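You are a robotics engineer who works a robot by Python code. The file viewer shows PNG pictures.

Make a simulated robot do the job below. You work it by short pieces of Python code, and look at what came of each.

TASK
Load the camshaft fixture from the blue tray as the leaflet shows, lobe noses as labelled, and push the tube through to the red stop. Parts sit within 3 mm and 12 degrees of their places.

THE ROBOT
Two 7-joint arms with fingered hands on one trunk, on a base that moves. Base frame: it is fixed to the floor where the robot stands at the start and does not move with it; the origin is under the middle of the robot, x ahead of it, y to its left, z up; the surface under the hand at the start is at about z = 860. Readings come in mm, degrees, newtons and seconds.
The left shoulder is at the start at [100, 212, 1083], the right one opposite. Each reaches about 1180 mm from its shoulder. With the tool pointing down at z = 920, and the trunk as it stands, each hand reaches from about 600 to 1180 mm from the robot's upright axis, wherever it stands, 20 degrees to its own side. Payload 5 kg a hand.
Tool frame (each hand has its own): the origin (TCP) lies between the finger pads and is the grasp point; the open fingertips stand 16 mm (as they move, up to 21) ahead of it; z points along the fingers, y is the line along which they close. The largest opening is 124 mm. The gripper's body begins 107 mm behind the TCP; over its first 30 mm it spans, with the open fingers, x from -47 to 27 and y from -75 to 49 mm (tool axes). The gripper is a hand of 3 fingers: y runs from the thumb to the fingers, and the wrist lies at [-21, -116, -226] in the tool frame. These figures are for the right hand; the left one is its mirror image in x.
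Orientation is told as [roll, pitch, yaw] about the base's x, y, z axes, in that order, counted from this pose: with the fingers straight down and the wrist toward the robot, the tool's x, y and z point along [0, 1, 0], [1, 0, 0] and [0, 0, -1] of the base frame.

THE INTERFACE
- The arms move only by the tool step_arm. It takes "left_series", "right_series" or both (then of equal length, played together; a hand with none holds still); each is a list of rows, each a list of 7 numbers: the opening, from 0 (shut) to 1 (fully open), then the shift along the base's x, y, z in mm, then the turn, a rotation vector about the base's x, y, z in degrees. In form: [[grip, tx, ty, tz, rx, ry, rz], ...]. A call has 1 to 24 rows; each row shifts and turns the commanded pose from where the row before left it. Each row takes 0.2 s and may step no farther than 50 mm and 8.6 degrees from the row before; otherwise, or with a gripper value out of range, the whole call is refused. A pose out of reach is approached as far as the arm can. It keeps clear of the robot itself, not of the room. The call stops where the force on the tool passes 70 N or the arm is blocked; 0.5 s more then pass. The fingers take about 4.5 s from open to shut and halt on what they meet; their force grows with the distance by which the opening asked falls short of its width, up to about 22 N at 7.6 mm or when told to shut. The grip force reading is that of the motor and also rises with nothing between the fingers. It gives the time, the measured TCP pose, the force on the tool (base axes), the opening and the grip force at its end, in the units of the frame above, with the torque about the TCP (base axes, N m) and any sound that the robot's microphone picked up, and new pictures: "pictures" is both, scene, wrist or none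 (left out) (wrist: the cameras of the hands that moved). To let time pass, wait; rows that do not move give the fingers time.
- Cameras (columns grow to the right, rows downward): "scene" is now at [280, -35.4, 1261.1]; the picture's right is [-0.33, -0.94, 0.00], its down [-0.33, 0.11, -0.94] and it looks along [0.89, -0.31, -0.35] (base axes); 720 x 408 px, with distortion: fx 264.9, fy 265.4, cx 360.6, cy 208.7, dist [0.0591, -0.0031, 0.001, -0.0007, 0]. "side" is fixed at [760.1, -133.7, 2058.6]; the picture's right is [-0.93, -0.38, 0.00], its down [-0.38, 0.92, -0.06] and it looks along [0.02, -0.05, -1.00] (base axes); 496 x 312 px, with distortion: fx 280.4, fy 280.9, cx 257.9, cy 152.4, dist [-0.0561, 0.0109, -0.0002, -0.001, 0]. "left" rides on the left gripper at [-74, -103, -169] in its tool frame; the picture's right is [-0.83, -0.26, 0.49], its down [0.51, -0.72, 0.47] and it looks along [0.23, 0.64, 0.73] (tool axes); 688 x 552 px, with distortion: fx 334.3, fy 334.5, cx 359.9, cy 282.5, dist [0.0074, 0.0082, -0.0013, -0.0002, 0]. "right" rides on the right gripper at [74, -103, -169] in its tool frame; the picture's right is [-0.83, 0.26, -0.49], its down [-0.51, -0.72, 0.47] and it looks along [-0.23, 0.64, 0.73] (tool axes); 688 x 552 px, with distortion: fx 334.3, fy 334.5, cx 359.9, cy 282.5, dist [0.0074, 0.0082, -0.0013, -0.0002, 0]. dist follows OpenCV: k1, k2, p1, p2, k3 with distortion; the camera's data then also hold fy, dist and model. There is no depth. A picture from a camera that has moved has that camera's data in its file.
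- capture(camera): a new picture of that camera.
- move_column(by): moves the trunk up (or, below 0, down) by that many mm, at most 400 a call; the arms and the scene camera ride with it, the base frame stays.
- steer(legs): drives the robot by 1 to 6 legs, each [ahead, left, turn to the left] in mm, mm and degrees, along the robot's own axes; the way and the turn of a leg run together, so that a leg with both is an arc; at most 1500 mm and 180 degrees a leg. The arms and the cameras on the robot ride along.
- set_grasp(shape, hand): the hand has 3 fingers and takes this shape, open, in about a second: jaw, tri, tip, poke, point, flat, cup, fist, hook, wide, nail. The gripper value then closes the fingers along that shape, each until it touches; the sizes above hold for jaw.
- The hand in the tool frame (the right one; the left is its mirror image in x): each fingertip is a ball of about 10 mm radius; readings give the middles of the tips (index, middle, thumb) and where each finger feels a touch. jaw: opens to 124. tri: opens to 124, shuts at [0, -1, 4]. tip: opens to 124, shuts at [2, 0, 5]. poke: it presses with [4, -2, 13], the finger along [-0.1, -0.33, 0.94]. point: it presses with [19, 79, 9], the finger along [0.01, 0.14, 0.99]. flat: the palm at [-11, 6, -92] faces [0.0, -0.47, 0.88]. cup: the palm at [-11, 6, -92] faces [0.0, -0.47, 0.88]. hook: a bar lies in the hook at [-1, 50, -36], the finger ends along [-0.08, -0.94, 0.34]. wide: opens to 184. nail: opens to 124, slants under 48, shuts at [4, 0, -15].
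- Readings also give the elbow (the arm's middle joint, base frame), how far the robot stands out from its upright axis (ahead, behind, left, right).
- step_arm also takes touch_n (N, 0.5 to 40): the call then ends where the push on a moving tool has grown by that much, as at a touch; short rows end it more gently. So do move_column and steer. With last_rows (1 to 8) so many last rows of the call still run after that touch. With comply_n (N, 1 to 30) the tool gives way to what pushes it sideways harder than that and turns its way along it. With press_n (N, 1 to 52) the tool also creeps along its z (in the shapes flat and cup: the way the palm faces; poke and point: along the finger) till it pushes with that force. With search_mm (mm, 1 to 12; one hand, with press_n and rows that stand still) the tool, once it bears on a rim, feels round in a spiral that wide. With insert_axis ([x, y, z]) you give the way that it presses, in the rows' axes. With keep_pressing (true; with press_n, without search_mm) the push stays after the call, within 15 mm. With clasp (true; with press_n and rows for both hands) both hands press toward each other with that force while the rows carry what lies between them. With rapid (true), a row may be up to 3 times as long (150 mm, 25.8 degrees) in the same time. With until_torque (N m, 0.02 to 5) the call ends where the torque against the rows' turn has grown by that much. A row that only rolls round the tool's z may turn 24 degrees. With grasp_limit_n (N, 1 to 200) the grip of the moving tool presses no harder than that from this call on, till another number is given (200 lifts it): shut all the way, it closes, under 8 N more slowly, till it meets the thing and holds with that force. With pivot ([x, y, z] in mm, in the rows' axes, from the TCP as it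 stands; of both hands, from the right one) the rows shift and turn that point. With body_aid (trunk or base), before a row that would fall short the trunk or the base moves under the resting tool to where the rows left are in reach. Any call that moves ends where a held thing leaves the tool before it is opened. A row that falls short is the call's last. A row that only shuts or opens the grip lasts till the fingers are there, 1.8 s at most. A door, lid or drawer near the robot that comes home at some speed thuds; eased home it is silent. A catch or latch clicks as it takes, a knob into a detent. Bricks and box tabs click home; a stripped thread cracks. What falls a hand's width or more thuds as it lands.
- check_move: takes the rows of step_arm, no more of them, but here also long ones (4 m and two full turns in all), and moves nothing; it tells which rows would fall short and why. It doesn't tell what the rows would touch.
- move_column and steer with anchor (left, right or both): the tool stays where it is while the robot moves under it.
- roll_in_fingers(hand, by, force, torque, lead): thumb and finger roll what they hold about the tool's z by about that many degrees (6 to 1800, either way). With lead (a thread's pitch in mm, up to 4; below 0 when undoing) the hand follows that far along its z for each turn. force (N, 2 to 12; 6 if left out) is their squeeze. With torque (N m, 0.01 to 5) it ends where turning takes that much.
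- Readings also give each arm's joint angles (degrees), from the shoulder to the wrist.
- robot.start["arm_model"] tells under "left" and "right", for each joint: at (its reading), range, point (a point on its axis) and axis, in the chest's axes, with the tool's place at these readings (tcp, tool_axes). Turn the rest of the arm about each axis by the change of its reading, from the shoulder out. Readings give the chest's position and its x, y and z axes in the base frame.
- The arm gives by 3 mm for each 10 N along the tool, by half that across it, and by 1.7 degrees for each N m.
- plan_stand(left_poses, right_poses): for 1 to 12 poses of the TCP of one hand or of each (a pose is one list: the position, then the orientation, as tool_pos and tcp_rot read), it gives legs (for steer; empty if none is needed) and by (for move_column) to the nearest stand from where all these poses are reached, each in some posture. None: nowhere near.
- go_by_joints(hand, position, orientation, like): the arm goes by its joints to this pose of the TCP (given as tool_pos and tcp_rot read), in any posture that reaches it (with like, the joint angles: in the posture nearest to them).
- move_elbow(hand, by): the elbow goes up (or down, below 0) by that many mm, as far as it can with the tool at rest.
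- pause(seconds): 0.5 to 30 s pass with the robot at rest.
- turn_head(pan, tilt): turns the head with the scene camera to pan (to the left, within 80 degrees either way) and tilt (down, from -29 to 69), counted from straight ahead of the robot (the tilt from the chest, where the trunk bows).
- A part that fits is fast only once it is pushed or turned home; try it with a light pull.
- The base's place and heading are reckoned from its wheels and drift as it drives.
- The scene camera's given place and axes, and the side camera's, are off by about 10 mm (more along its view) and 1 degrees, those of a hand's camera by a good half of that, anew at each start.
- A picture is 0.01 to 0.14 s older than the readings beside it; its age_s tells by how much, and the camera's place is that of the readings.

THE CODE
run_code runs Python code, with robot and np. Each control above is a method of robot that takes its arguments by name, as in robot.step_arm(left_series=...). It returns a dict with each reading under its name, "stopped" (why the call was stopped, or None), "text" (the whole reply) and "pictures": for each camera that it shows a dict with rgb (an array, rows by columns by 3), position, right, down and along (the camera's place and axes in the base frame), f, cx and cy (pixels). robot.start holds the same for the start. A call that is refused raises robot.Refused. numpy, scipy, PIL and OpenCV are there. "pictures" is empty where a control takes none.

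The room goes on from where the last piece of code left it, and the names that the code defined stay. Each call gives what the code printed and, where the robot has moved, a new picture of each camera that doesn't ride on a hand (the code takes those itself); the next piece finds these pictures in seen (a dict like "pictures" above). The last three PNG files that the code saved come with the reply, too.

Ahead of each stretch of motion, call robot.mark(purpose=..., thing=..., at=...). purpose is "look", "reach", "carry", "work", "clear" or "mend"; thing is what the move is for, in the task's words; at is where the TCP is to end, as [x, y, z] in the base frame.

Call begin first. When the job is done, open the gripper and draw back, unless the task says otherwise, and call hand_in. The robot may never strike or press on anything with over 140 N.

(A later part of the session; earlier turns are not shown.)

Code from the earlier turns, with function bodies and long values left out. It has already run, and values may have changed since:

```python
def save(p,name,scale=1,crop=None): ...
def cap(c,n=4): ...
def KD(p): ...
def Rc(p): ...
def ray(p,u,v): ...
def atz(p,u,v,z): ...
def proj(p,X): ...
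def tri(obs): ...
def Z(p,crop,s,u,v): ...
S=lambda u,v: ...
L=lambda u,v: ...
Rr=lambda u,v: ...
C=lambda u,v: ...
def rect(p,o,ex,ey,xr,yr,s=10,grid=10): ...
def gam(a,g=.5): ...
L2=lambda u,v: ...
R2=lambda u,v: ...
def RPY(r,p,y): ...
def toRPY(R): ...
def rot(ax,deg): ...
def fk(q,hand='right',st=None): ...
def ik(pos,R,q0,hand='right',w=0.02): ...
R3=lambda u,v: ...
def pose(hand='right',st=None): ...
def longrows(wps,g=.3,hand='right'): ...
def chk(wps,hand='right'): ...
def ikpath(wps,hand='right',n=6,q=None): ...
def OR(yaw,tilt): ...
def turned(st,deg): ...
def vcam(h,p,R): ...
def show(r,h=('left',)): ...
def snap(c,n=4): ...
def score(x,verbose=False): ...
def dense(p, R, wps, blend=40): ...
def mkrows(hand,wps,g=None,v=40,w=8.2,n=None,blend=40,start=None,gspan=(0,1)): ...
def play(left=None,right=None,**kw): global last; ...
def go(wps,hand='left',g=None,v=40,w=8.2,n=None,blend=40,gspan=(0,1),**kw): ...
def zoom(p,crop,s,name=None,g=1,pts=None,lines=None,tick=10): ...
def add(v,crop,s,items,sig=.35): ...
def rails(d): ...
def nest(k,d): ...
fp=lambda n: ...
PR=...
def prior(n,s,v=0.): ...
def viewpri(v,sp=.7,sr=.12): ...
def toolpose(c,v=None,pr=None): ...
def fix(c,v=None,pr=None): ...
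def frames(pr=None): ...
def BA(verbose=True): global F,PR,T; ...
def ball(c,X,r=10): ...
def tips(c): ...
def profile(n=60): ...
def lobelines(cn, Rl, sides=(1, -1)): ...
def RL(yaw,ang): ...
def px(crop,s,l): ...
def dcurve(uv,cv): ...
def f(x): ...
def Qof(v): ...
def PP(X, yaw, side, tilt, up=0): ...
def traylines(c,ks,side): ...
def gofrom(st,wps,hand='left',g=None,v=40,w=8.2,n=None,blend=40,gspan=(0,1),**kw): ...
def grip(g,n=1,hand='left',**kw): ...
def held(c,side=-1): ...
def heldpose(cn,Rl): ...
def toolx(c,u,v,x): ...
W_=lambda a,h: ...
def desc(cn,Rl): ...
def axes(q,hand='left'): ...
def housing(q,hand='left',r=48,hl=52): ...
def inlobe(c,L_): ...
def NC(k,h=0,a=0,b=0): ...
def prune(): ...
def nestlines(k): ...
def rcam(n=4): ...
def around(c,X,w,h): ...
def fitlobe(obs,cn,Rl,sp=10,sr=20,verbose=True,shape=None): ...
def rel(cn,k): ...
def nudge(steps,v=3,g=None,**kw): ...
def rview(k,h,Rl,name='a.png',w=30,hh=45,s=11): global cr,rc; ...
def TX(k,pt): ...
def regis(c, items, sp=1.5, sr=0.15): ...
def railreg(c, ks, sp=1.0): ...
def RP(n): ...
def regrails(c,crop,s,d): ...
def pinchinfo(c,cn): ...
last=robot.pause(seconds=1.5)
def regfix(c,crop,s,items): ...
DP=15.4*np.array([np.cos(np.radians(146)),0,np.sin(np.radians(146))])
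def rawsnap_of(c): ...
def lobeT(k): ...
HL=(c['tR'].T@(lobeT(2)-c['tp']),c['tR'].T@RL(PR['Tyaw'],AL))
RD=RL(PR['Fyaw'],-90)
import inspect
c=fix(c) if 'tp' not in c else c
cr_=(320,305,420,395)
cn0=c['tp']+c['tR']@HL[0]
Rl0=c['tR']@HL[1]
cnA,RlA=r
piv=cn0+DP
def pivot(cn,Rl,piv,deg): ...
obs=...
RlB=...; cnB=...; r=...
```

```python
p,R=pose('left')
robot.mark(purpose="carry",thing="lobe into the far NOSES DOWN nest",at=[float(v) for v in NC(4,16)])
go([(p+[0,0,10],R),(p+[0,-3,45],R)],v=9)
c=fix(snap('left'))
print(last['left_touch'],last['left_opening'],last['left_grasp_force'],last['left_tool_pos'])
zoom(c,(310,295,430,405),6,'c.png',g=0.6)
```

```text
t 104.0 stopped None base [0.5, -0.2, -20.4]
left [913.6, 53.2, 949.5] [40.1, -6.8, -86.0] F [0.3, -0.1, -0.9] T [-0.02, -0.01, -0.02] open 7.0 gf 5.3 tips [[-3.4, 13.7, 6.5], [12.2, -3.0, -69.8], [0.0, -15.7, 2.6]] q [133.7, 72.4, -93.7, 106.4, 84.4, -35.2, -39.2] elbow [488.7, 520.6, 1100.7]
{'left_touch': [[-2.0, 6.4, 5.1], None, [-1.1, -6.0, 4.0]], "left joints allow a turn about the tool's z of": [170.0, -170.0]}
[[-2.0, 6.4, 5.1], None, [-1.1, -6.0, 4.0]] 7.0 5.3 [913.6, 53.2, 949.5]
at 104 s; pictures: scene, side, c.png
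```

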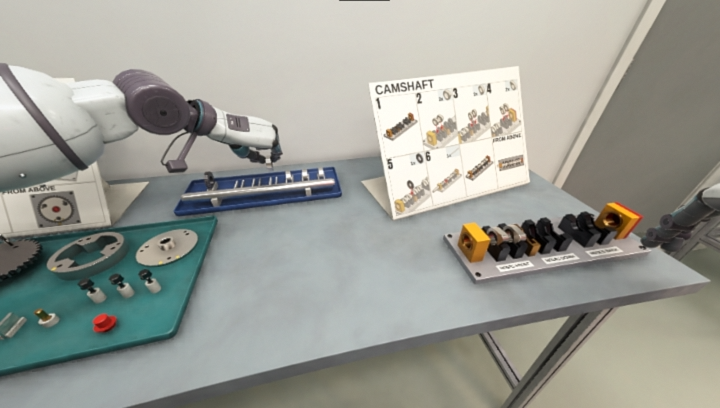

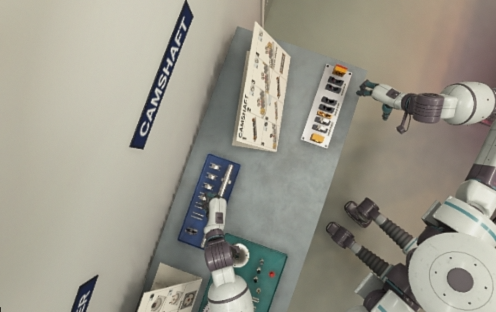

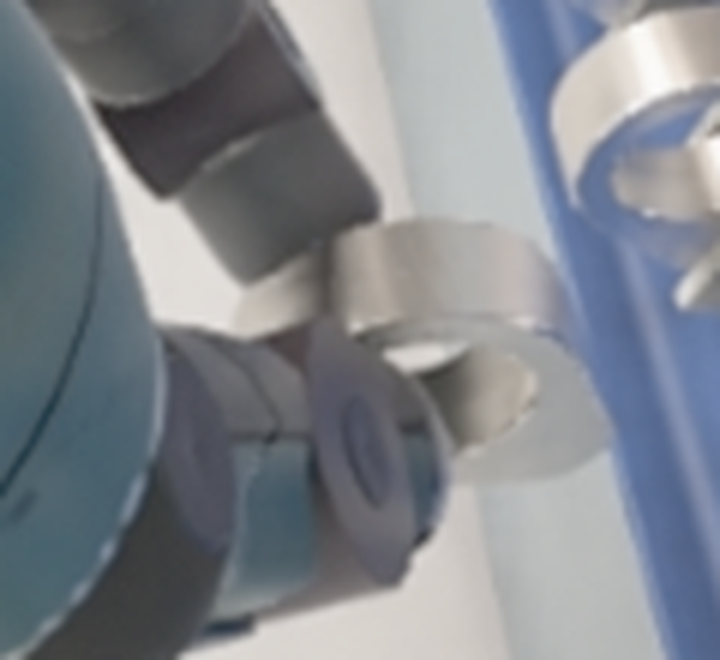

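```python
cr_=(310,295,430,405)
obs=[(c,'o',-1,px(cr_,6,[(240,305),(280,265),(345,230),(420,217),(490,223),(545,255)])),
(c,'o',1,px(cr_,6,[(370,328),(450,315),(520,322),(565,350),(608,420),(590,460),(530,481),(460,486)])),
(c,'b',1,px(cr_,6,[(400,345),(470,343),(520,360),(536,388),(510,425),(465,448)]))]
p,R=c['tp'],c['tR']
pv=p+R@np.array([-1.55,.2,4.55])
cnB,RlB=pivot(pv-DP,Rl0,pv,40)
cn,Rl=fitlobe(obs,cnB,RlB,sp=2,sr=10); desc(cn,Rl); pinchinfo(c,cn)
zoom(c,cr_,6,'a.png',g=0.7,lines=lobelines(cn,Rl))
```

```text
d [ 3.27  0.17  0.37 -0.76 -2.3   0.33] sd [1.05 0.64 0.62 0.78 1.17 0.64] res px 0.26877240491582705
centre [923.29  52.45 930.96] yaw 3.3 lean 0.1 nose -69.5 lowest 905.1
touch [-7.34 -5.71 14.46] touch-mid [ 1.4 -7.3 -1.4]
touch [-7.69  6.77 14.4 ] touch-mid [-1.1  9.7  1.4]
at 104 s; pictures: a.png
```

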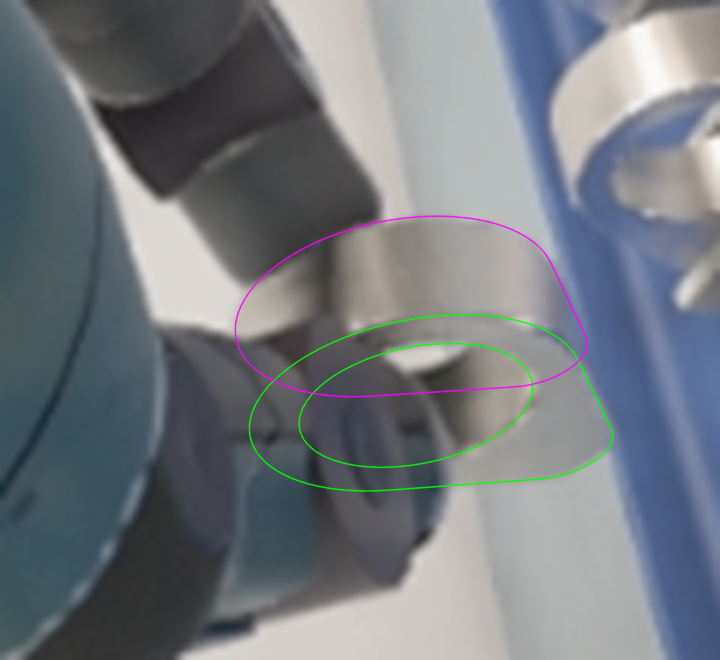

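```python
HL=(c['tR'].T@(cn-c['tp']),c['tR'].T@Rl)
print(HL)
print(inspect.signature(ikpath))
def spheres(p,R,hand,elbow=None,closed=True):
    m=np.array([-1,1,1]) if hand=='left' else np.ones(3)
    S=[]
    def add_(q,r): S.append((*(p+R@(np.array(q)*m)),r))
    if closed:
        for t in np.linspace(0,1,6):
            add_([3,12+t*40,5-t*80],12+t*6); add_([0,-15-t*40,3-t*80],12+t*8)
    else:
        for t in np.linspace(0,1,6):
            add_([9,72-t*20,4-t*90],14); add_([-16,72-t*20,4-t*90],14); add_([0,-72+t*15,2-t*90],14+6*t)
    for t in np.linspace(0,1,7):
        add_(np.array([-8,15,-105])*(1-t)+t*np.array([-21,-116,-226]),42)
    add_([-21,-116,-226],56)
    add_([74,-103,-169],30); add_([78,-115,-183],32); add_([45,-110,-190],25)
    if elbow is not None:
        w=p+R@(np.array([-21,-116,-226])*m); e=np.array(elbow,float)
        for t in np.linspace(0.1,1,10):
            S.append((*(w+(e-w)*t),min(75,45+t*90)))
    return np.array(S)
def mind(A,B):
    D=np.linalg.norm(A[:,None,:3]-B[None,:,:3],axis=2)-A[:,None,3]-B[None,:,3]
    i,j=np.unravel_index(D.argmin(),D.shape); return round(D.min(),1),A[i].round(0),B[j].round(0)
pr_,Rr_=pose('right')
SR=spheres(pr_,Rr_,'right',last['right_elbow'],False)
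for k in (4,3):
    P1=heldpose(NC(k,0),RD); P2=heldpose(NC(k,45),RD)
    print(k,P1[0],toRPY(P1[1]))
    out=ikpath([(np.array([700,-150,1000.]),P1[1]),P2,P1],'left')
    print(out)
```

```text
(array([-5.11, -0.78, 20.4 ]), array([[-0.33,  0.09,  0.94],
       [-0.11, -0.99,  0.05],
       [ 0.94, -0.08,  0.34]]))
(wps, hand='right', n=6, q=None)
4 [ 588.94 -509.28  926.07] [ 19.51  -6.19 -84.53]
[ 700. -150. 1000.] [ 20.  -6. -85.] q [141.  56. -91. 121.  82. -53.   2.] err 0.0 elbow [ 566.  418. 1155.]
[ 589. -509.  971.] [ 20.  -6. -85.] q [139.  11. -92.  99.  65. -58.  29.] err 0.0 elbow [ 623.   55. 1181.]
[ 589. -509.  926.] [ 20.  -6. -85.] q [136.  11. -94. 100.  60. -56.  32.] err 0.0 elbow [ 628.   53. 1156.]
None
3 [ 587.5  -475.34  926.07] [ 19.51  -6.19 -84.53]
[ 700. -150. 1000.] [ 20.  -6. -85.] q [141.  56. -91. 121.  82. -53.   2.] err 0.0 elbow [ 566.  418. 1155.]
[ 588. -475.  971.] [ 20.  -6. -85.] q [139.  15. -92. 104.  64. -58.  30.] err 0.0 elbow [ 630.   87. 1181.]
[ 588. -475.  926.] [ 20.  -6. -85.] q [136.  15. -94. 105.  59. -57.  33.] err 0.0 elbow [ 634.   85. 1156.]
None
at 104 s; pictures: none, as the robot has not moved
```

```python
rc=rcam()
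for k,e in ((4,[625,54,1160]),(3,[632,86,1160])):
  for h in (45,20,0):
    P1=heldpose(NC(k,h),RD)
    SL=spheres(*P1,'left',e)
    los=np.array([(*(rc['position']+(NC(k,0)-rc['position'])*t),0) for t in np.linspace(0,1,60)])
    print(k,h,mind(SL,SR),'los',mind(SL,los))
P2=heldpose(NC(4,45),RD)
p,R=pose('left')
print(p,P2[0])
print(PR)
```

```text
4 45 (np.float64(17.7), array([ 443., -393., 1104.,   32.]), array([ 381., -437., 1130.,   30.])) los (np.float64(25.5), array([ 452., -405., 1094.,   30.]), array([ 422., -450., 1084.,    0.]))
4 20 (np.float64(28.9), array([ 443., -393., 1079.,   32.]), array([ 381., -437., 1130.,   30.])) los (np.float64(12.9), array([ 589., -495.,  942.,   12.]), array([ 570., -503.,  927.,    0.]))
4 0 (np.float64(31.4), array([ 562., -516., 1029.,   42.]), array([ 489., -564., 1021.,   14.])) los (np.float64(3.5), array([ 589., -495.,  922.,   12.]), array([ 580., -507.,  916.,    0.]))
3 45 (np.float64(39.7), array([ 441., -359., 1104.,   32.]), array([ 381., -437., 1130.,   30.])) los (np.float64(29.5), array([ 587., -461.,  967.,   12.]), array([ 558., -470.,  939.,    0.]))
3 20 (np.float64(48.7), array([ 441., -359., 1079.,   32.]), array([ 381., -437., 1130.,   30.])) los (np.float64(14.1), array([ 587., -461.,  942.,   12.]), array([ 569., -473.,  927.,    0.]))
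3 0 (np.float64(51.9), array([ 564., -522., 1001.,   18.]), array([ 492., -565., 1003.,   14.])) los (np.float64(4.4), array([ 588., -488.,  922.,   12.]), array([ 583., -475.,  913.,    0.]))
[913.6  53.2 949.5] [ 588.94 -509.28  971.07]
{'Tx': np.float64(928.3622130168989), 'Ty': np.float64(144.07532928371464), 'Tz': np.float64(871.4640470314768), 'Tyaw': np.float64(2.503914727195075), 'Lr': np.float64(23.917553458384237), 'pit': np.float64(43.930943802835934), 'wr': np.float64(8.100529443042463), 'Fx': np.float64(585.7915700163694), 'Fy': np.float64(-386.1127706885867), 'Fz': np.float64(873.7357631929123), 'Fyaw': np.float64(2.4313151640627817), 'A': np.float64(30.775800497625834), 'w': np.float64(6.3576910085522), 'W': np.float64(8.860061749603586), 'H': np.float64(32.99535654653272), 'Hc': np.float64(28.210286499703916), 'ab': np.float64(17.772630532333988), 'af': np.float64(21.046207702886644), 'ad': np.float64(17.57135761162424), 'c1': np.float64(11.314582733227159), 'c2': np.float64(5.295659770019156), 'Hl': np.float64(17.808387502321196), 'b2': np.float64(-33.74111573111182), 'bg': np.float64(-62.230102604336665), 'b3': np.float64(-90.5960272443112), 'b4': np.float64(-124.56245384562207), 'b5': np.float64(-181.25041223529627), 'b6': np.float64(-215.40868860873064), 'G': np.float64(23.59144160898232), 'g1': np.float64(56.631566276339505), 'g2': np.float64(32.193768383886315), 'Hg': np.float64(52.55943696216742), 'Ha': np.float64(31.43296060477741), 'Wg': np.float64(6.939169622715601), 'wg': np.float64(4.226928049960567), 'Hn': np.float64(26.436764779698287), 'ag': np.float64(24.202722282587), 'be': np.float64(-247.8746602855472), 'ha': np.float64(50.97307720431409), 'hl': np.float64(57.97924634287541), 'hr': np.float64(-273.4457467552031), 'pax': np.float64(800.9699799289431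), 'pay': np.float64(-307.3113572102592), 'paz': np.float64(971.1213671777718), 'pbx': np.float64(765.507752104915), 'pby': np.float64(-278.9306853680357), 'pbz': np.float64(923.4203422596387), 'pcx': np.float64(829.1753276288399), 'pcy': np.float64(-339.7666627522831), 'pcz': np.float64(1004.8744628641792), 'pdx': np.float64(818.1971780262994), 'pdy': np.float64(-234.11725760069615), 'pdz': np.float64(1029.3689948927522), 'left0': np.float64(4.786201070731441), 'left1': np.float64(3.028544836945303), 'left2': np.float64(5.649697466196222), 'left3': np.float64(0.45507227567558034), 'left4': np.float64(0.012744203219795976), 'left5': np.float64(0.09905268190203417), 'right0': np.float64(0.6363737101085088), 'right1': np.float64(1.1606388144636266), 'right2': np.float64(5.041305664453497), 'right3': np.float64(-0.06116658334358116), 'right4': np.float64(-0.1829564229815397), 'right5': np.float64(0.03600128644376186), 'base0': np.float64(1.7494201991606653), 'base1': np.float64(-0.24602184460332938), 'base2': np.float64(-0.5006483010222522), 'L0_0': np.float64(-0.1225188439139765), 'L0_1': np.float64(-0.10305103553536173), 'L0_2': np.float64(0.08317102603799967), 'L0_3': np.float64(-0.003474026372765932), 'L0_4': np.float64(0.027716821332178922), 'L0_5': np.float64(-0.07287154951458238), 'R0_0': np.float64(0.1568299795457707), 'R0_1': np.float64(0.09850190518148104), 'R0_2': np.float64(0.02990265687936888), 'R0_3': np.float64(-0.018450918290461058), 'R0_4': np.float64(-0.016525474722804325), 'R0_5': np.float64(0.03680613435011131), 'L1_0': np.float64(1.0649873787247899), 'L1_1': np.float64(0.62935389524269), 'L1_2': np.float64(0.6536619535189745), 'L1_3': np.float64(0.034001863090650744), 'L1_4': np.float64(-0.0441535203130252), 'L1_5': np.float64(-0.021927209217603594), 'R1_0':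 np.float64(0.8883105078623458), 'R1_1': np.float64(-0.7731384264468925), 'R1_2': np.float64(0.17351389046023882), 'R1_3': np.float64(0.08447138260148644), 'R1_4': np.float64(-0.02344629612309571), 'R1_5': np.float64(0.038402042795492176), 'L2_0': np.float64(0.44024716320196744), 'L2_1': np.float64(0.1153593545291357), 'L2_2': np.float64(-0.4104148306349488), 'L2_3': np.float64(0.02179943274124667), 'L2_4': np.float64(-0.0003216133868354707), 'L2_5': np.float64(0.06547192937589309), 'R2_0': np.float64(-0.2791406882000393), 'R2_1': np.float64(0.2661891164561832), 'R2_2': np.float64(-0.2038649581031453), 'R2_3': np.float64(-0.0672256514099061), 'R2_4': np.float64(0.03863689114649399), 'R2_5': np.float64(-0.07389153436605801), 'L3_0': np.float64(-0.7525557037666668), 'L3_1': np.float64(0.2136383416311253), 'L3_2': np.float64(-0.3629364951501206), 'L3_3': np.float64(-0.009140834879493298), 'L3_4': np.float64(0.022743135760814676), 'L3_5': np.float64(-0.026082254201190726), 'L4_0': np.float64(0.44605086701638436), 'L4_1': np.float64(0.15677851834126016), 'L4_2': np.float64(0.4134846542858223), 'L4_3': np.float64(0.014802916998034718), 'L4_4': np.float64(-0.010912675280065285), 'L4_5': np.float64(-0.007838544714873781), 'L15_0': np.float64(0.0896162997923496), 'L15_1': np.float64(-0.28671785795630383), 'L15_2': np.float64(0.09099355382280315), 'L15_3': np.float64(0.09669867170815036), 'L15_4': np.float64(0.041423611187187), 'L15_5': np.float64(0.03003369831863024), 'L16_0': np.float64(-0.16658185499398148), 'L16_1': np.float64(-0.22246956789308167), 'L16_2': np.float64(0.21226578588613204), 'L16_3': np.float64(0.024028329270075106), 'L16_4': np.float64(0.02992159362391593), 'L16_5': np.float64(0.03301427732603117), 'L17_0': np.float64(-0.27538713612622207), 'L17_1': np.float64(-0.21152482170312906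), 'L17_2': np.float64(-0.04004159669233415), 'L17_3': np.float64(-0.000239258279133672), 'L17_4': np.float64(0.05393547740412565), 'L17_5': np.float64(-0.03580430708904968)}
at 104 s; pictures: none, as the robot has not moved
```

```python
cases=[]
for k,tl in ((4,-20),(3,-20),(6,-15),(6,-32),(5,-15),(5,-32)):
    for h in (45,20,0):
        X=NC(k,h)+np.array([0 if k<5 else 6,0,15])
        P1=PP(X,PR['Fyaw'],-90,tl)
        e=P1[0]+np.array([40,560,210])
        cases.append((k,tl,h,spheres(*P1,'left',e)))
print(toRPY(P1[1]))
res=[]
for dx in (-30,-50,-70,-90):
  for dy in (-60,-90,-120,-150,-180):
    for dz in (0,-30,-60,-90,-120):
        d=np.array([dx,dy,dz]); S=SR.copy(); S[:,:3]+=d
        cp=rc['position']+d
        cl=min(mind(SL,S)[0] for _,_,_,SL in cases)
        lo=min(mind(SL[12:],np.array([(*(cp+(NC(k,min(h,20))-cp)*t),0) for t in np.linspace(0,1,40)]))[0] for k,_,h,SL in cases if h<30)
        res.append((dx,dy,dz,cl,lo,round(np.linalg.norm(cp-NC(4))),round(np.linalg.norm(cp-NC(6)))))
res=[r for r in res if r[3]>35 and r[4]>5]
for r in res: print([float(v) for v in r])
```

```text
[ 31.85  -6.88 -85.14]
[-30.0, -60.0, 0.0, 35.5, 8.9, 324.0, 343.0]
[-30.0, -90.0, 0.0, 43.0, 16.9, 324.0, 335.0]
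[-30.0, -120.0, 0.0, 57.7, 14.1, 327.0, 330.0]
[-30.0, -120.0, -30.0, 45.5, 21.7, 308.0, 311.0]
[-30.0, -120.0, -60.0, 41.0, 29.9, 290.0, 293.0]
[-30.0, -120.0, -90.0, 40.4, 38.5, 275.0, 278.0]
[-30.0, -120.0, -120.0, 39.9, 47.4, 262.0, 266.0]
[-30.0, -150.0, 0.0, 77.4, 13.1, 333.0, 327.0]
[-30.0, -150.0, -30.0, 67.1, 20.8, 314.0, 308.0]
[-30.0, -150.0, -60.0, 61.0, 29.1, 297.0, 290.0]
[-30.0, -150.0, -90.0, 60.4, 37.8, 282.0, 275.0]
[-30.0, -150.0, -120.0, 60.0, 46.8, 269.0, 262.0]
[-30.0, -180.0, 0.0, 100.2, 13.5, 341.0, 327.0]
[-30.0, -180.0, -30.0, 90.4, 21.2, 322.0, 308.0]
[-30.0, -180.0, -60.0, 84.3, 29.4, 306.0, 290.0]
[-30.0, -180.0, -90.0, 83.3, 38.1, 291.0, 275.0]
[-30.0, -180.0, -120.0, 83.5, 46.9, 279.0, 262.0]
[-50.0, -60.0, 0.0, 51.8, 9.9, 339.0, 358.0]
[-50.0, -60.0, -30.0, 39.0, 7.0, 321.0, 340.0]
[-50.0, -60.0, -120.0, 35.1, 27.1, 277.0, 299.0]
[-50.0, -90.0, 0.0, 58.2, 20.5, 339.0, 350.0]
[-50.0, -90.0, -30.0, 46.1, 25.5, 321.0, 332.0]
[-50.0, -90.0, -60.0, 41.6, 25.6, 304.0, 316.0]
[-50.0, -90.0, -90.0, 41.7, 30.1, 289.0, 302.0]
[-50.0, -90.0, -120.0, 42.5, 40.1, 277.0, 290.0]
[-50.0, -120.0, 0.0, 71.2, 18.3, 342.0, 345.0]
[-50.0, -120.0, -30.0, 60.4, 25.6, 324.0, 327.0]
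[-50.0, -120.0, -60.0, 56.5, 33.4, 307.0, 310.0]
[-50.0, -120.0, -90.0, 56.5, 41.4, 293.0, 296.0]
[-50.0, -120.0, -120.0, 56.6, 49.5, 281.0, 284.0]
[-50.0, -150.0, 0.0, 89.1, 17.4, 347.0, 342.0]
[-50.0, -150.0, -30.0, 79.7, 24.8, 329.0, 324.0]
[-50.0, -150.0, -60.0, 75.2, 32.6, 313.0, 307.0]
[-50.0, -150.0, -90.0, 74.7, 40.8, 299.0, 293.0]
[-50.0, -150.0, -120.0, 74.3, 49.0, 287.0, 281.0]
[-50.0, -180.0, 0.0, 110.5, 17.7, 355.0, 342.0]
[-50.0, -180.0, -30.0, 102.1, 25.1, 337.0, 324.0]
[-50.0, -180.0, -60.0, 96.5, 32.9, 321.0, 307.0]
[-50.0, -180.0, -90.0, 96.0, 41.0, 308.0, 293.0]
[-50.0, -180.0, -120.0, 95.7, 49.1, 296.0, 281.0]
[-70.0, -60.0, 0.0, 65.3, 12.2, 355.0, 373.0]
[-70.0, -60.0, -30.0, 58.1, 11.6, 337.0, 356.0]
[-70.0, -60.0, -60.0, 54.0, 13.3, 321.0, 341.0]
[-70.0, -60.0, -90.0, 54.1, 20.9, 307.0, 328.0]
[-70.0, -60.0, -120.0, 54.8, 33.5, 296.0, 317.0]
[-70.0, -90.0, 0.0, 74.6, 23.9, 355.0, 365.0]
[-70.0, -90.0, -30.0, 64.1, 28.9, 337.0, 348.0]
[-70.0, -90.0, -60.0, 60.3, 30.0, 321.0, 333.0]
[-70.0, -90.0, -90.0, 60.4, 35.6, 307.0, 319.0]
[-70.0, -90.0, -120.0, 61.1, 45.6, 296.0, 309.0]
[-70.0, -120.0, 0.0, 86.2, 22.0, 357.0, 360.0]
[-70.0, -120.0, -30.0, 76.6, 29.1, 340.0, 343.0]
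[-70.0, -120.0, -60.0, 73.1, 36.4, 324.0, 327.0]
[-70.0, -120.0, -90.0, 73.2, 43.9, 310.0, 314.0]
[-70.0, -120.0, -120.0, 73.8, 51.4, 299.0, 303.0]
[-70.0, -150.0, 0.0, 102.5, 21.3, 362.0, 358.0]
[-70.0, -150.0, -30.0, 93.9, 28.4, 345.0, 340.0]
[-70.0, -150.0, -60.0, 90.7, 35.7, 330.0, 325.0]
[-70.0, -150.0, -90.0, 90.2, 43.3, 316.0, 311.0]
[-70.0, -150.0, -120.0, 89.9, 50.9, 305.0, 300.0]
[-70.0, -180.0, 0.0, 122.3, 21.5, 370.0, 358.0]
[-70.0, -180.0, -30.0, 114.7, 28.6, 353.0, 340.0]
[-70.0, -180.0, -60.0, 110.1, 35.9, 338.0, 325.0]
[-70.0, -180.0, -90.0, 109.7, 43.5, 325.0, 311.0]
[-70.0, -180.0, -120.0, 109.4, 51.0, 314.0, 300.0]
[-90.0, -60.0, 0.0, 75.4, 15.4, 371.0, 388.0]
[-90.0, -60.0, -30.0, 75.6, 15.5, 354.0, 372.0]
[-90.0, -60.0, -60.0, 73.9, 18.9, 339.0, 358.0]
[-90.0, -60.0, -90.0, 74.0, 27.1, 326.0, 345.0]
[-90.0, -60.0, -120.0, 74.7, 38.9, 315.0, 335.0]
[-90.0, -90.0, 0.0, 91.9, 27.1, 371.0, 381.0]
[-90.0, -90.0, -30.0, 82.7, 31.7, 354.0, 365.0]
[-90.0, -90.0, -60.0, 79.3, 34.2, 339.0, 350.0]
[-90.0, -90.0, -90.0, 79.4, 40.6, 326.0, 337.0]
[-90.0, -90.0, -120.0, 80.0, 50.5, 315.0, 327.0]
[-90.0, -120.0, 0.0, 102.3, 25.4, 373.0, 376.0]
[-90.0, -120.0, -30.0, 93.7, 32.1, 356.0, 360.0]
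[-90.0, -120.0, -60.0, 90.6, 39.0, 341.0, 345.0]
[-90.0, -120.0, -90.0, 90.6, 46.0, 328.0, 332.0]
[-90.0, -120.0, -120.0, 91.2, 53.0, 318.0, 321.0]
[-90.0, -150.0, 0.0, 117.1, 24.6, 378.0, 374.0]
[-90.0, -150.0, -30.0, 109.3, 31.4, 361.0, 357.0]
[-90.0, -150.0, -60.0, 106.5, 38.5, 347.0, 342.0]
[-90.0, -150.0, -90.0, 106.5, 45.5, 334.0, 329.0]
[-90.0, -150.0, -120.0, 106.4, 52.6, 323.0, 319.0]
[-90.0, -180.0, 0.0, 135.5, 24.9, 385.0, 374.0]
[-90.0, -180.0, -30.0, 128.3, 31.7, 369.0, 357.0]
[-90.0, -180.0, -60.0, 124.8, 38.6, 354.0, 342.0]
[-90.0, -180.0, -90.0, 124.5, 45.6, 342.0, 329.0]
[-90.0, -180.0, -120.0, 124.2, 52.6, 332.0, 319.0]
at 104 s; pictures: none, as the robot has not moved
```

```python
d=np.array([-45,-105,-45.])
c2=dict(rc); c2['position']=rc['position']+d
print([proj(c2,X).round(0) for X in (F(0,57,31),F(0,150,31),NC(1),NC(3),NC(4),NC(6),NC(6,40),F(0,-280,31))])
print(robot.check_move(right_series=[[1,*d,0,0,0]])['text'][:400])
p,R=pose('left')
P2=heldpose(NC(4,70),RD); P3=heldpose(NC(4,40),RD)
wp=[(np.array([840,10,990.]),R),(np.array([630,-190,1005.]),P2[1]),(np.array([592,-400,1000.]),P2[1]),P2,P3]
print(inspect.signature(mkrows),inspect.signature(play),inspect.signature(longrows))
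ikpath(wp,'left')
save(rc,'a.png') if False else None
from PIL import Image
Image.fromarray(rc['rgb']).save('a.png')
```

```text
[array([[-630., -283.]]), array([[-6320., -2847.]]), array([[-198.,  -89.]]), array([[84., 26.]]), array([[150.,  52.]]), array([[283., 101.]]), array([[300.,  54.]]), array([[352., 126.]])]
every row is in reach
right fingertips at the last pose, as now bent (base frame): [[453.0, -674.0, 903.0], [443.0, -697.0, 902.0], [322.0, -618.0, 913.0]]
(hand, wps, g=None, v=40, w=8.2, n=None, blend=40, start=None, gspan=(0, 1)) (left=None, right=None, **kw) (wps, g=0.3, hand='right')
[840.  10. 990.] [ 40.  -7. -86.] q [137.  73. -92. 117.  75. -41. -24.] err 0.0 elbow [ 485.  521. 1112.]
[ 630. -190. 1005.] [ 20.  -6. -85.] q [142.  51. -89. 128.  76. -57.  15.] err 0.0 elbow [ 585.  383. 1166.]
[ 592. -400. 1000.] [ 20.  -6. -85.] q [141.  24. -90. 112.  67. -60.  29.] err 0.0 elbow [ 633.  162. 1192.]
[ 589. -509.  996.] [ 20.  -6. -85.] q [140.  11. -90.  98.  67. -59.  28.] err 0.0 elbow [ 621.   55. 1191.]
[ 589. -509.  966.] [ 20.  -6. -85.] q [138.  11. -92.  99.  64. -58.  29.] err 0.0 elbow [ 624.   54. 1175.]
at 104 s; pictures: scene, side, a.png
```

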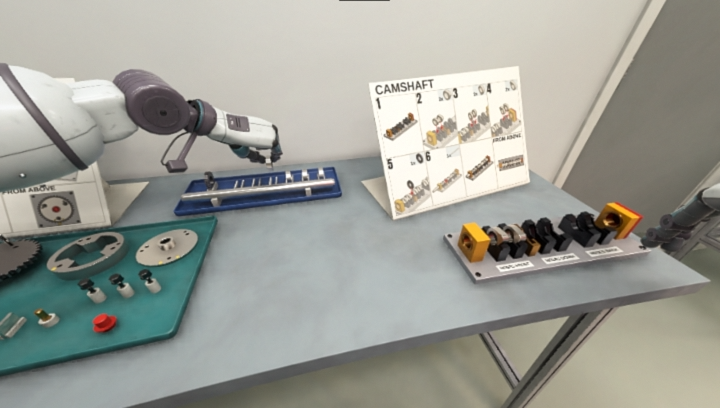

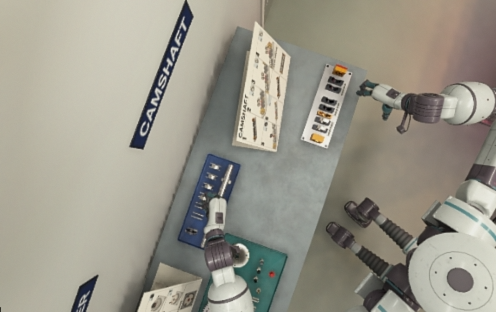

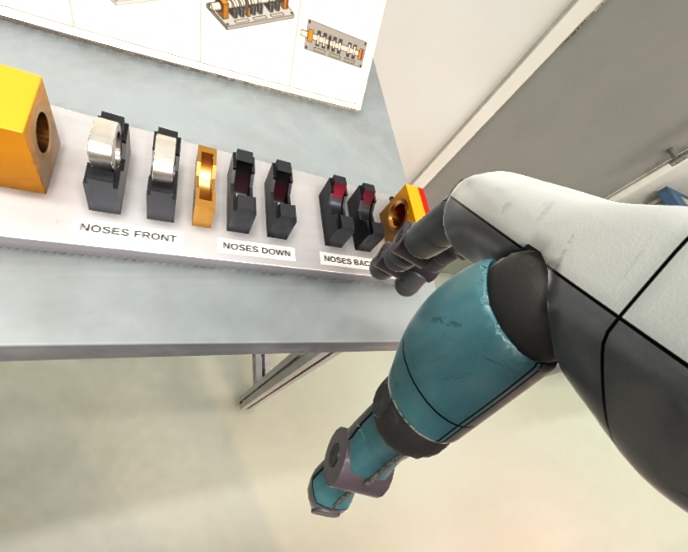

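```python
from scipy.spatial.transform import Rotation as Ro
cp0=rc['position']
res=[]
for dx in (-50,-70,-90):
  for dy in (-60,-90,-120,-150):
    for dz in (0,-30,-60):
      for yaw in (10,18,26,34):
        for pit in (0,8,16):
            d=np.array([dx,dy,dz]); Q=Ro.from_rotvec([0,-np.radians(pit),0]).as_matrix()@Ro.from_rotvec([0,0,np.radians(yaw)]).as_matrix()
            cp=cp0+d
            c2=dict(rc); c2['position']=cp
            for kk in ('right','down','along'): c2[kk]=Q@rc[kk]
            uv=np.vstack([proj(c2,X) for X in (F(0,75,31),NC(1,30),NC(3,55),NC(6,55))])
            if uv.min()<12: continue
            u6=proj(c2,NC(6))[0]
            if u6[0]>375 and u6[1]>150: continue
            pn=cp+Q@(pr_-cp0); Rn=Q@Rr_
            S=spheres(pn,Rn,'right',None,False)
            cl=min(mind(SL,S)[0] for _,_,_,SL in cases)
            if cl>42: res.append((dx,dy,dz,yaw,pit,cl,round(np.linalg.norm(cp-NC(4))),*pn.round(),*np.round(toRPY(Rn)),*u6.round()))
res.sort(key=lambda r:r[6]-r[5])
for r in res[:14]: print([float(v) for v in r])
```

```text
at 104 s; pictures: none, as the robot has not moved
```

```python
from scipy.optimize import minimize
def evalp(x,verbose=False):
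    d=x[:3]; Q=Ro.from_rotvec(np.radians(x[3:])).as_matrix(); cp=cp0+d
    c2=dict(rc); c2['position']=cp
    for kk in ('right','down','along'): c2[kk]=Q@rc[kk]
    uv=np.vstack([proj(c2,X) for X in (F(0,45,31),NC(1,20),F(0,-62,95),NC(3,55),NC(6,55))])
    u6=proj(c2,NC(6,0,-30,-10))[0]
    pn=cp+Q@(pr_-cp0); Rn=Q@Rr_
    S=spheres(pn,Rn,'right',None,False)
    cl=min(mind(SL,S)[0] for _,_,_,SL in cases)
    lo=min(mind(SL[12:],np.array([(*(cp+(NC(k,min(h,20))-cp)*t),0) for t in np.linspace(0,1,30)]))[0] for k,_,h,SL in cases if h<30)
    fx=max(S[:,0]+S[:,3]); 
    cost=max(0,15-uv.min())+max(0,u6[0]-365)+3*max(0,42-cl)+3*max(0,10-lo)+0.15*np.linalg.norm(cp-NC(4))+0.3*np.linalg.norm(x[3:])+0.1*abs(cp[1]+520)+2*max(0,1070-cp[2])
    if verbose: print(cp.round(),pn.round(),np.round(toRPY(Rn)),'cl',cl,'los',lo,'uv',uv.round().tolist(),u6.round(),'fx',fx,'zmin',min(S[:,2]-S[:,3]),cost); return pn,Rn
    return cost
best=None
for x0 in ([-60,-70,0,0,0,10],[-70,-100,-30,0,-10,20],[-80,-40,-20,0,-10,5]):
    x0=np.array(x0,float)
    r=minimize(evalp,x0,method='Nelder-Mead',options=dict(maxfev=500,initial_simplex=np.vstack([x0,x0+np.diag([20,20,20,8,8,8])])))
    evalp(r.x,True)
    if best is None or r.fun<best.fun: best=r
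```

```text
[ 324. -520. 1131.] [ 390. -610.  957.] [  2.   5. -16.] cl 42.0 los 21.4 uv [[15.0, 36.0], [88.0, 42.0], [185.0, 26.0], [227.0, 58.0], [374.0, 127.0]] [357. 195.] fx 475.14974367319974 zmin 932.4657460419779 55.953980594791055
[ 310. -520. 1086.] [ 408. -604.  923.] [  7.  -5. -16.] cl 42.0 los 25.7 uv [[15.0, 73.0], [90.0, 73.0], [188.0, 50.0], [230.0, 80.0], [379.0, 142.0]] [365. 213.] fx 494.01555724125643 zmin 901.2193082980385 54.74056534266264
[ 323. -520. 1112.] [ 399. -600.  937.] [  8.   2. -18.] cl 42.0 los 23.6 uv [[15.0, 79.0], [86.0, 75.0], [179.0, 47.0], [223.0, 76.0], [376.0, 129.0]] [365. 201.] fx 484.1460193906248 zmin 914.8064428781267 54.34161059938998
at 104 s; pictures: none, as the robot has not moved
```

```python
pn,Rn=evalp(best.x,True)
P2=heldpose(NC(4,70),RD); P3=heldpose(NC(4,36),RD)
p,R=pose('left')
wp=[(np.array([850,15,990.]),R),(np.array([630,-190,1005.]),P2[1]),(np.array([592,-400,1002.]),P2[1]),P2,P3]
Lr=mkrows('left',wp,v=42)
Rr=mkrows('right',[(pn,Rn)],v=15)
print(len(Lr),len(Rr),Lr[0],Rr[0])
Rr=list(Rr)+[[Rr[-1][0],0,0,0,0,0,0]]*(len(Lr)-len(Rr))
robot.mark(purpose="carry",thing="lobe into the far NOSES DOWN nest",at=[float(v) for v in heldpose(NC(4,0),RD)[0]])
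play(left=Lr,right=Rr)
c=fix(snap('left'))
r0=snap('right')
Image.fromarray(r0['rgb']).save('a.png')
zoom(c,(300,280,480,440),5,'b.png',g=0.7,lines=held(c))
```

```text
[ 323. -520. 1112.] [ 399. -600.  937.] [  8.   2. -18.] cl 42.0 los 23.6 uv [[15.0, 79.0], [86.0, 75.0], [179.0, 47.0], [223.0, 76.0], [376.0, 129.0]] [365. 201.] fx 484.1460193906248 zmin 914.8064428781267 54.34161059938998
20 7 [0.05, -8.57503702205895, -5.150415318280693, 5.460518858386536, 0.0, 0.0, 0.0] [1.0, -1.8992731169725516, -3.090610917429217, -1.070177996167331, 0.37994433428135105, -0.23921739577005283, 0.4821691368395897]
t 108.6 stopped None base [0.5, -0.2, -20.4]
left [588.4, -511.1, 964.2] [19.5, -6.3, -84.3] F [-0.2, 0.0, -0.4] T [-0.02, 0.0, 0.02] open 5.7 gf 1.5 tips [[-3.4, 13.7, 6.5], [13.0, -4.1, -66.4], [-0.2, -16.5, 4.0]] q [139.5, 11.0, -93.2, 99.4, 64.2, -56.7, 30.9] elbow [622.4, 53.7, 1185.5]
right [397.2, -600.4, 936.9] [7.8, 1.7, -17.9] F [0.0, 1.0, 0.5] T [0.0, 0.02, 0.01] open 123.7 gf 0.1 tips [[9.2, 71.3, 4.2], [-16.1, 71.1, 5.6], [0.1, -72.2, 1.8]] q [102.3, 96.1, -55.6, 128.2, -94.8, 62.8, -144.0] elbow [-157.2, -678.4, 1105.8]
{'left_touch': [[-1.6, 4.6, 4.5], None, [-1.0, -6.1, 3.5]], "left joints allow a turn about the tool's z of": [180.0, -150.0], "right joints allow a turn about the tool's z of": [70.0, -20.0]}
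at 109 s; pictures: scene, side, a.png, b.png
```

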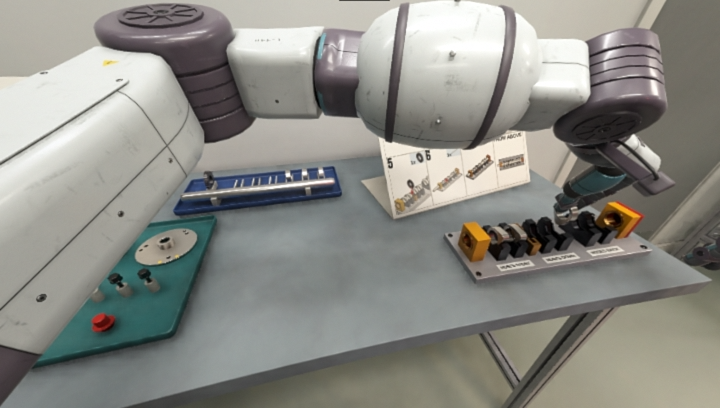

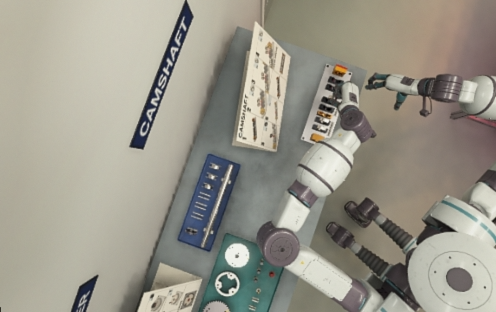

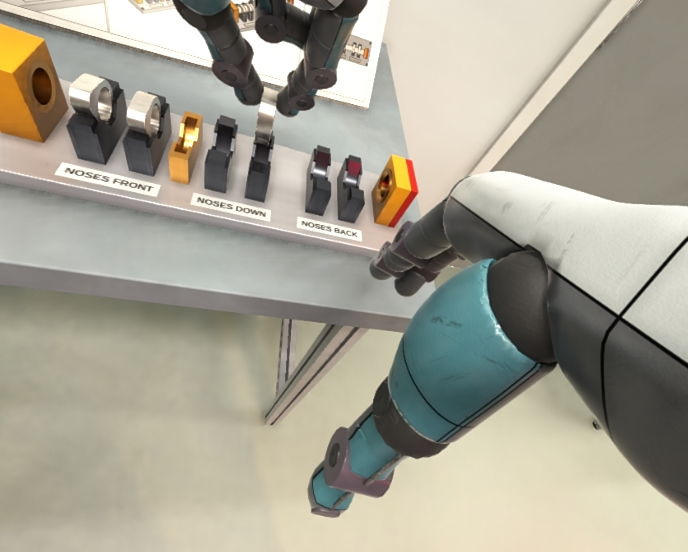

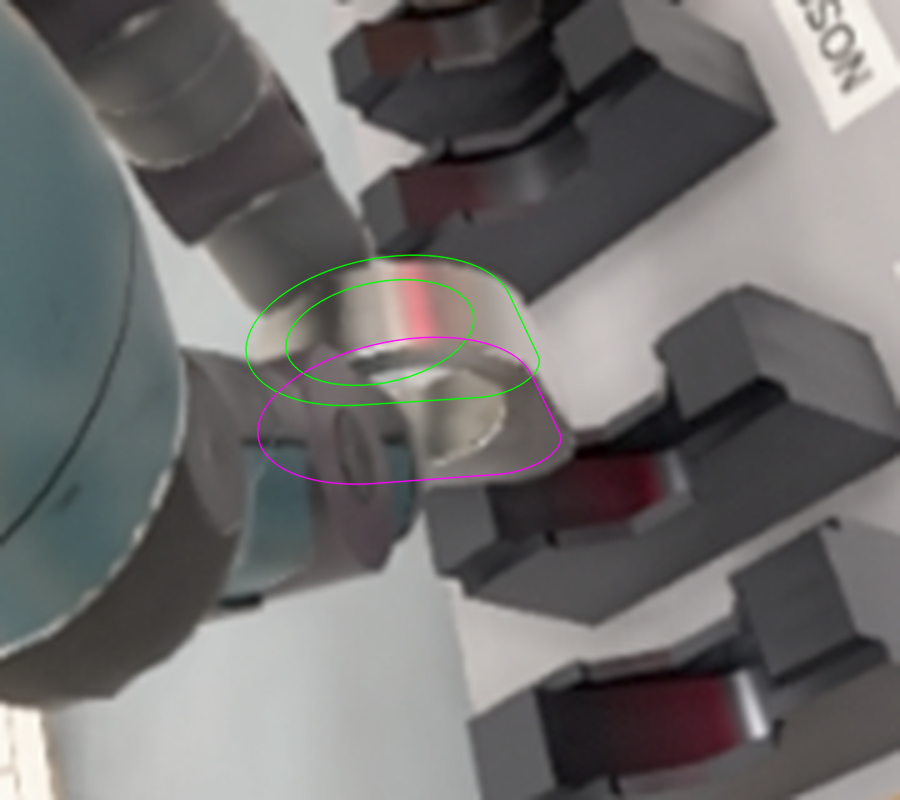

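```python
rc=fix(r0)
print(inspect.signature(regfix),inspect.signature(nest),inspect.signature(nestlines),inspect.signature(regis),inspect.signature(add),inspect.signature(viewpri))
L=nestlines(3)+nestlines(4)+nestlines(5)+nestlines(6)
crR=(195,80,305,210)
zoom(rc,crR,8,'a.png',g=0.6)
zoom(rc,crR,8,'b.png',g=0.6,lines=L+lobelines(c['tp']+c['tR']@HL[0],c['tR']@HL[1]))
zoom(c,(335,315,480,440),6,'c.png',g=0.7,lines=L)
```

```text
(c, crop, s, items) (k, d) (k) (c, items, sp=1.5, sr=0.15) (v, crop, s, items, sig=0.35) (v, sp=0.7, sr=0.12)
at 109 s; pictures: a.png, b.png, c.png
```

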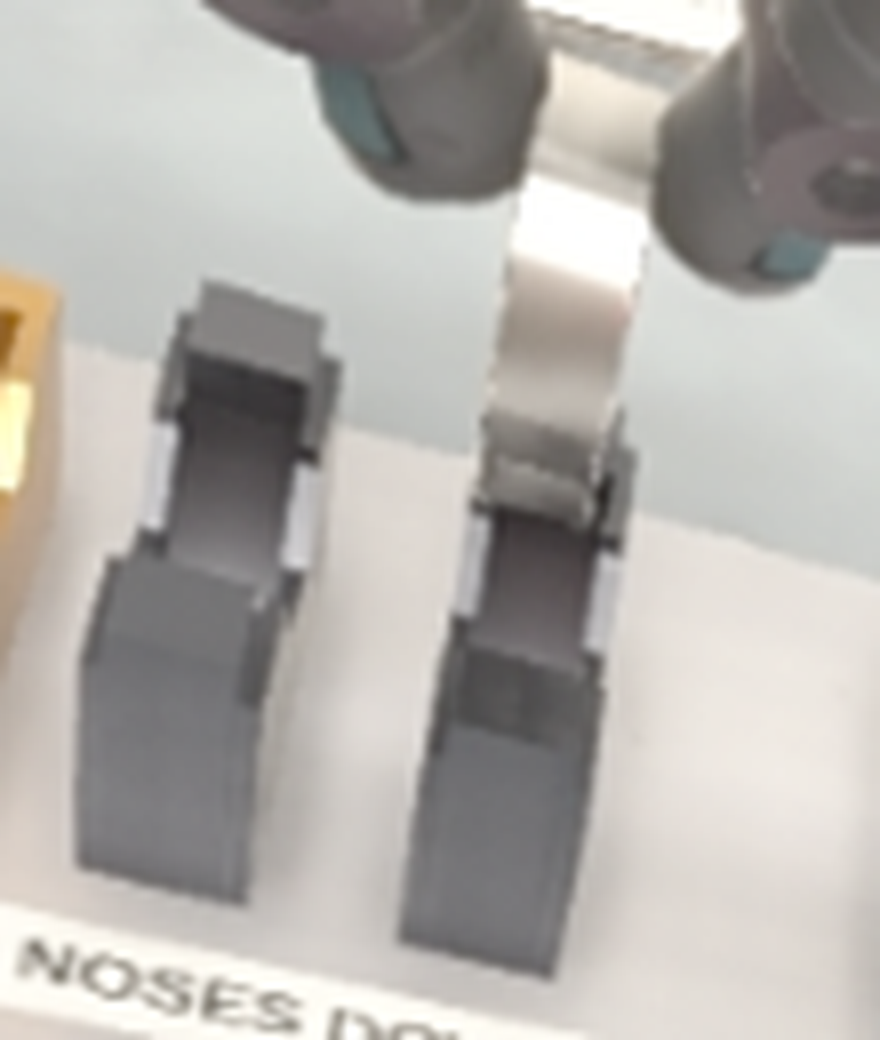

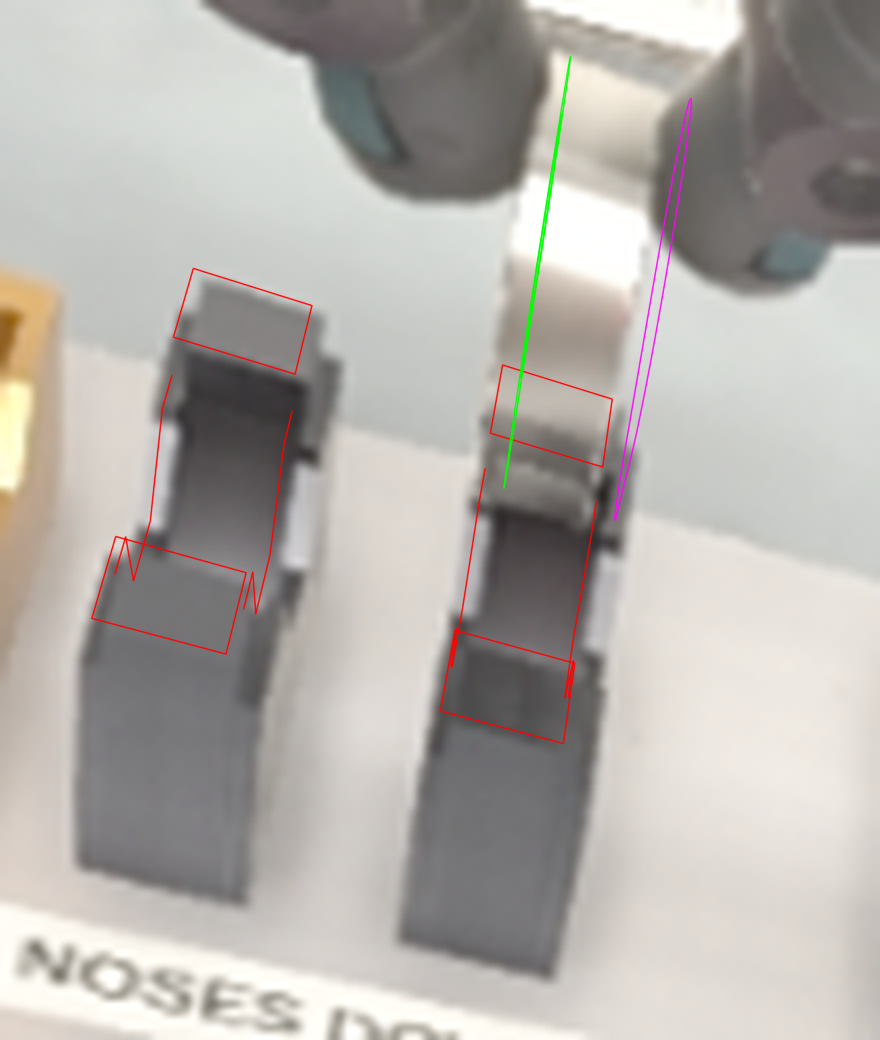

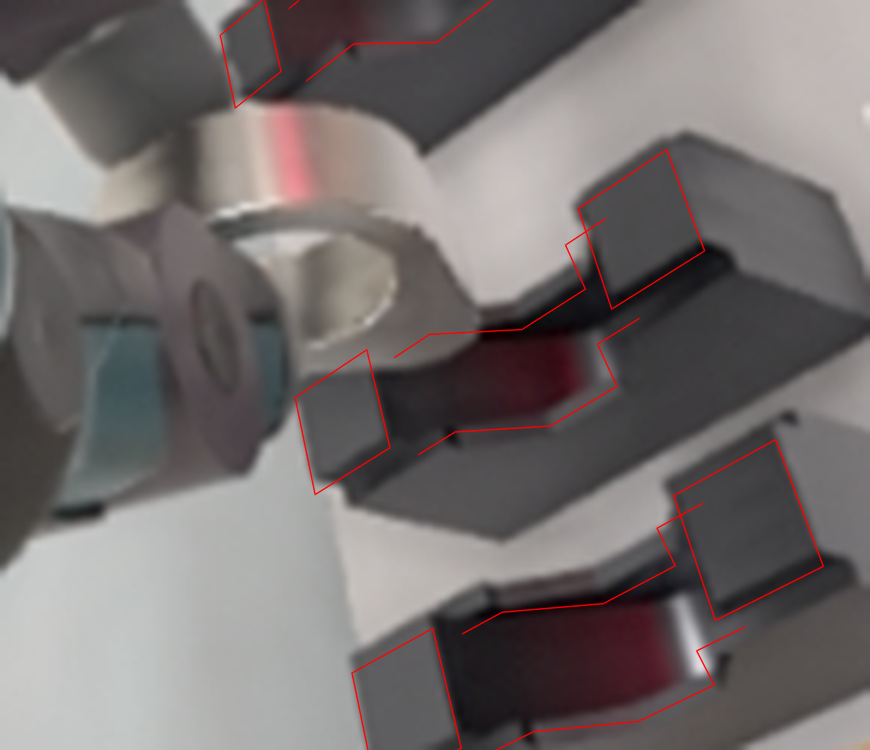

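```python
it3=nest(3,{'-A,W,0':(76,862),'-A,-W,0':(244,905),'A,w,H':(205,281),'A,-w,H':(325,316),'ab,w,H':(187,352),'ab,-w,H':(307,387)})
it4=nest(4,{'-A,W,0':(398,940),'-A,-W,0':(553,980)})
print(type(it3),it3)
its={**it3,**it4} if isinstance(it3,dict) else it3+it4
rc2=regfix(rc,crR,8,its)
crL=(335,315,480,440)
obs=[(c,'o',-1,px(crL,6,[(100,200),(140,158),(210,118),(280,102),(350,108),(410,138)])),
(c,'o',1,px(crL,6,[(240,217),(310,205),(380,212),(430,243),(476,312),(455,352),(400,368),(320,375)])),
(c,'b',1,px(crL,6,[(270,235),(330,231),(380,247),(398,278),(372,318),(320,343)])),
(rc2,'h',1,px(crR,8,[(520,195),(503,290),(490,390),(480,470)])),
(rc2,'h',-1,px(crR,8,[(648,235),(636,300),(622,385),(592,510)]))]
cn,Rl=fitlobe(obs,c['tp']+c['tR']@HL[0],c['tR']@HL[1],sp=3,sr=6); desc(cn,Rl); print(rel(cn,4)); pinchinfo(c,cn)
zoom(rc2,crR,8,'b.png',g=0.6,lines=L+lobelines(cn,Rl))
zoom(c,crL,6,'c.png',g=0.7,lines=L+lobelines(cn,Rl))
```

```text
<class 'list'> [('F(-A,b3+(W),0)', (76, 862)), ('F(-A,b3+(-W),0)', (244, 905)), ('F(A,b3+(w),H)', (205, 281)), ('F(A,b3+(-w),H)', (325, 316)), ('F(ab,b3+(w),H)', (187, 352)), ('F(ab,b3+(-w),H)', (307, 387))]
regis [ 0.97  1.29  0.59 -0.02 -0.01  0.07] 0.15689111951263968
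d [-3.7   3.39  2.11  1.17  0.62  0.1 ] sd [0.18 0.17 0.25 0.65 1.06 0.41] res px 0.27984241958424694
centre [ 586.57 -509.29  944.62] yaw 1.4 lean 0.0 nose -90.7 lowest 917.5
[-4.44  1.46 39.45]
touch [ 1.76 -7.23 14.55] touch-mid [ 1.8 -9.1 -2. ]
touch [ 1.4   3.52 14.51] touch-mid [-0.8 10.4 -0.5]
at 109 s; pictures: b.png, c.png
```

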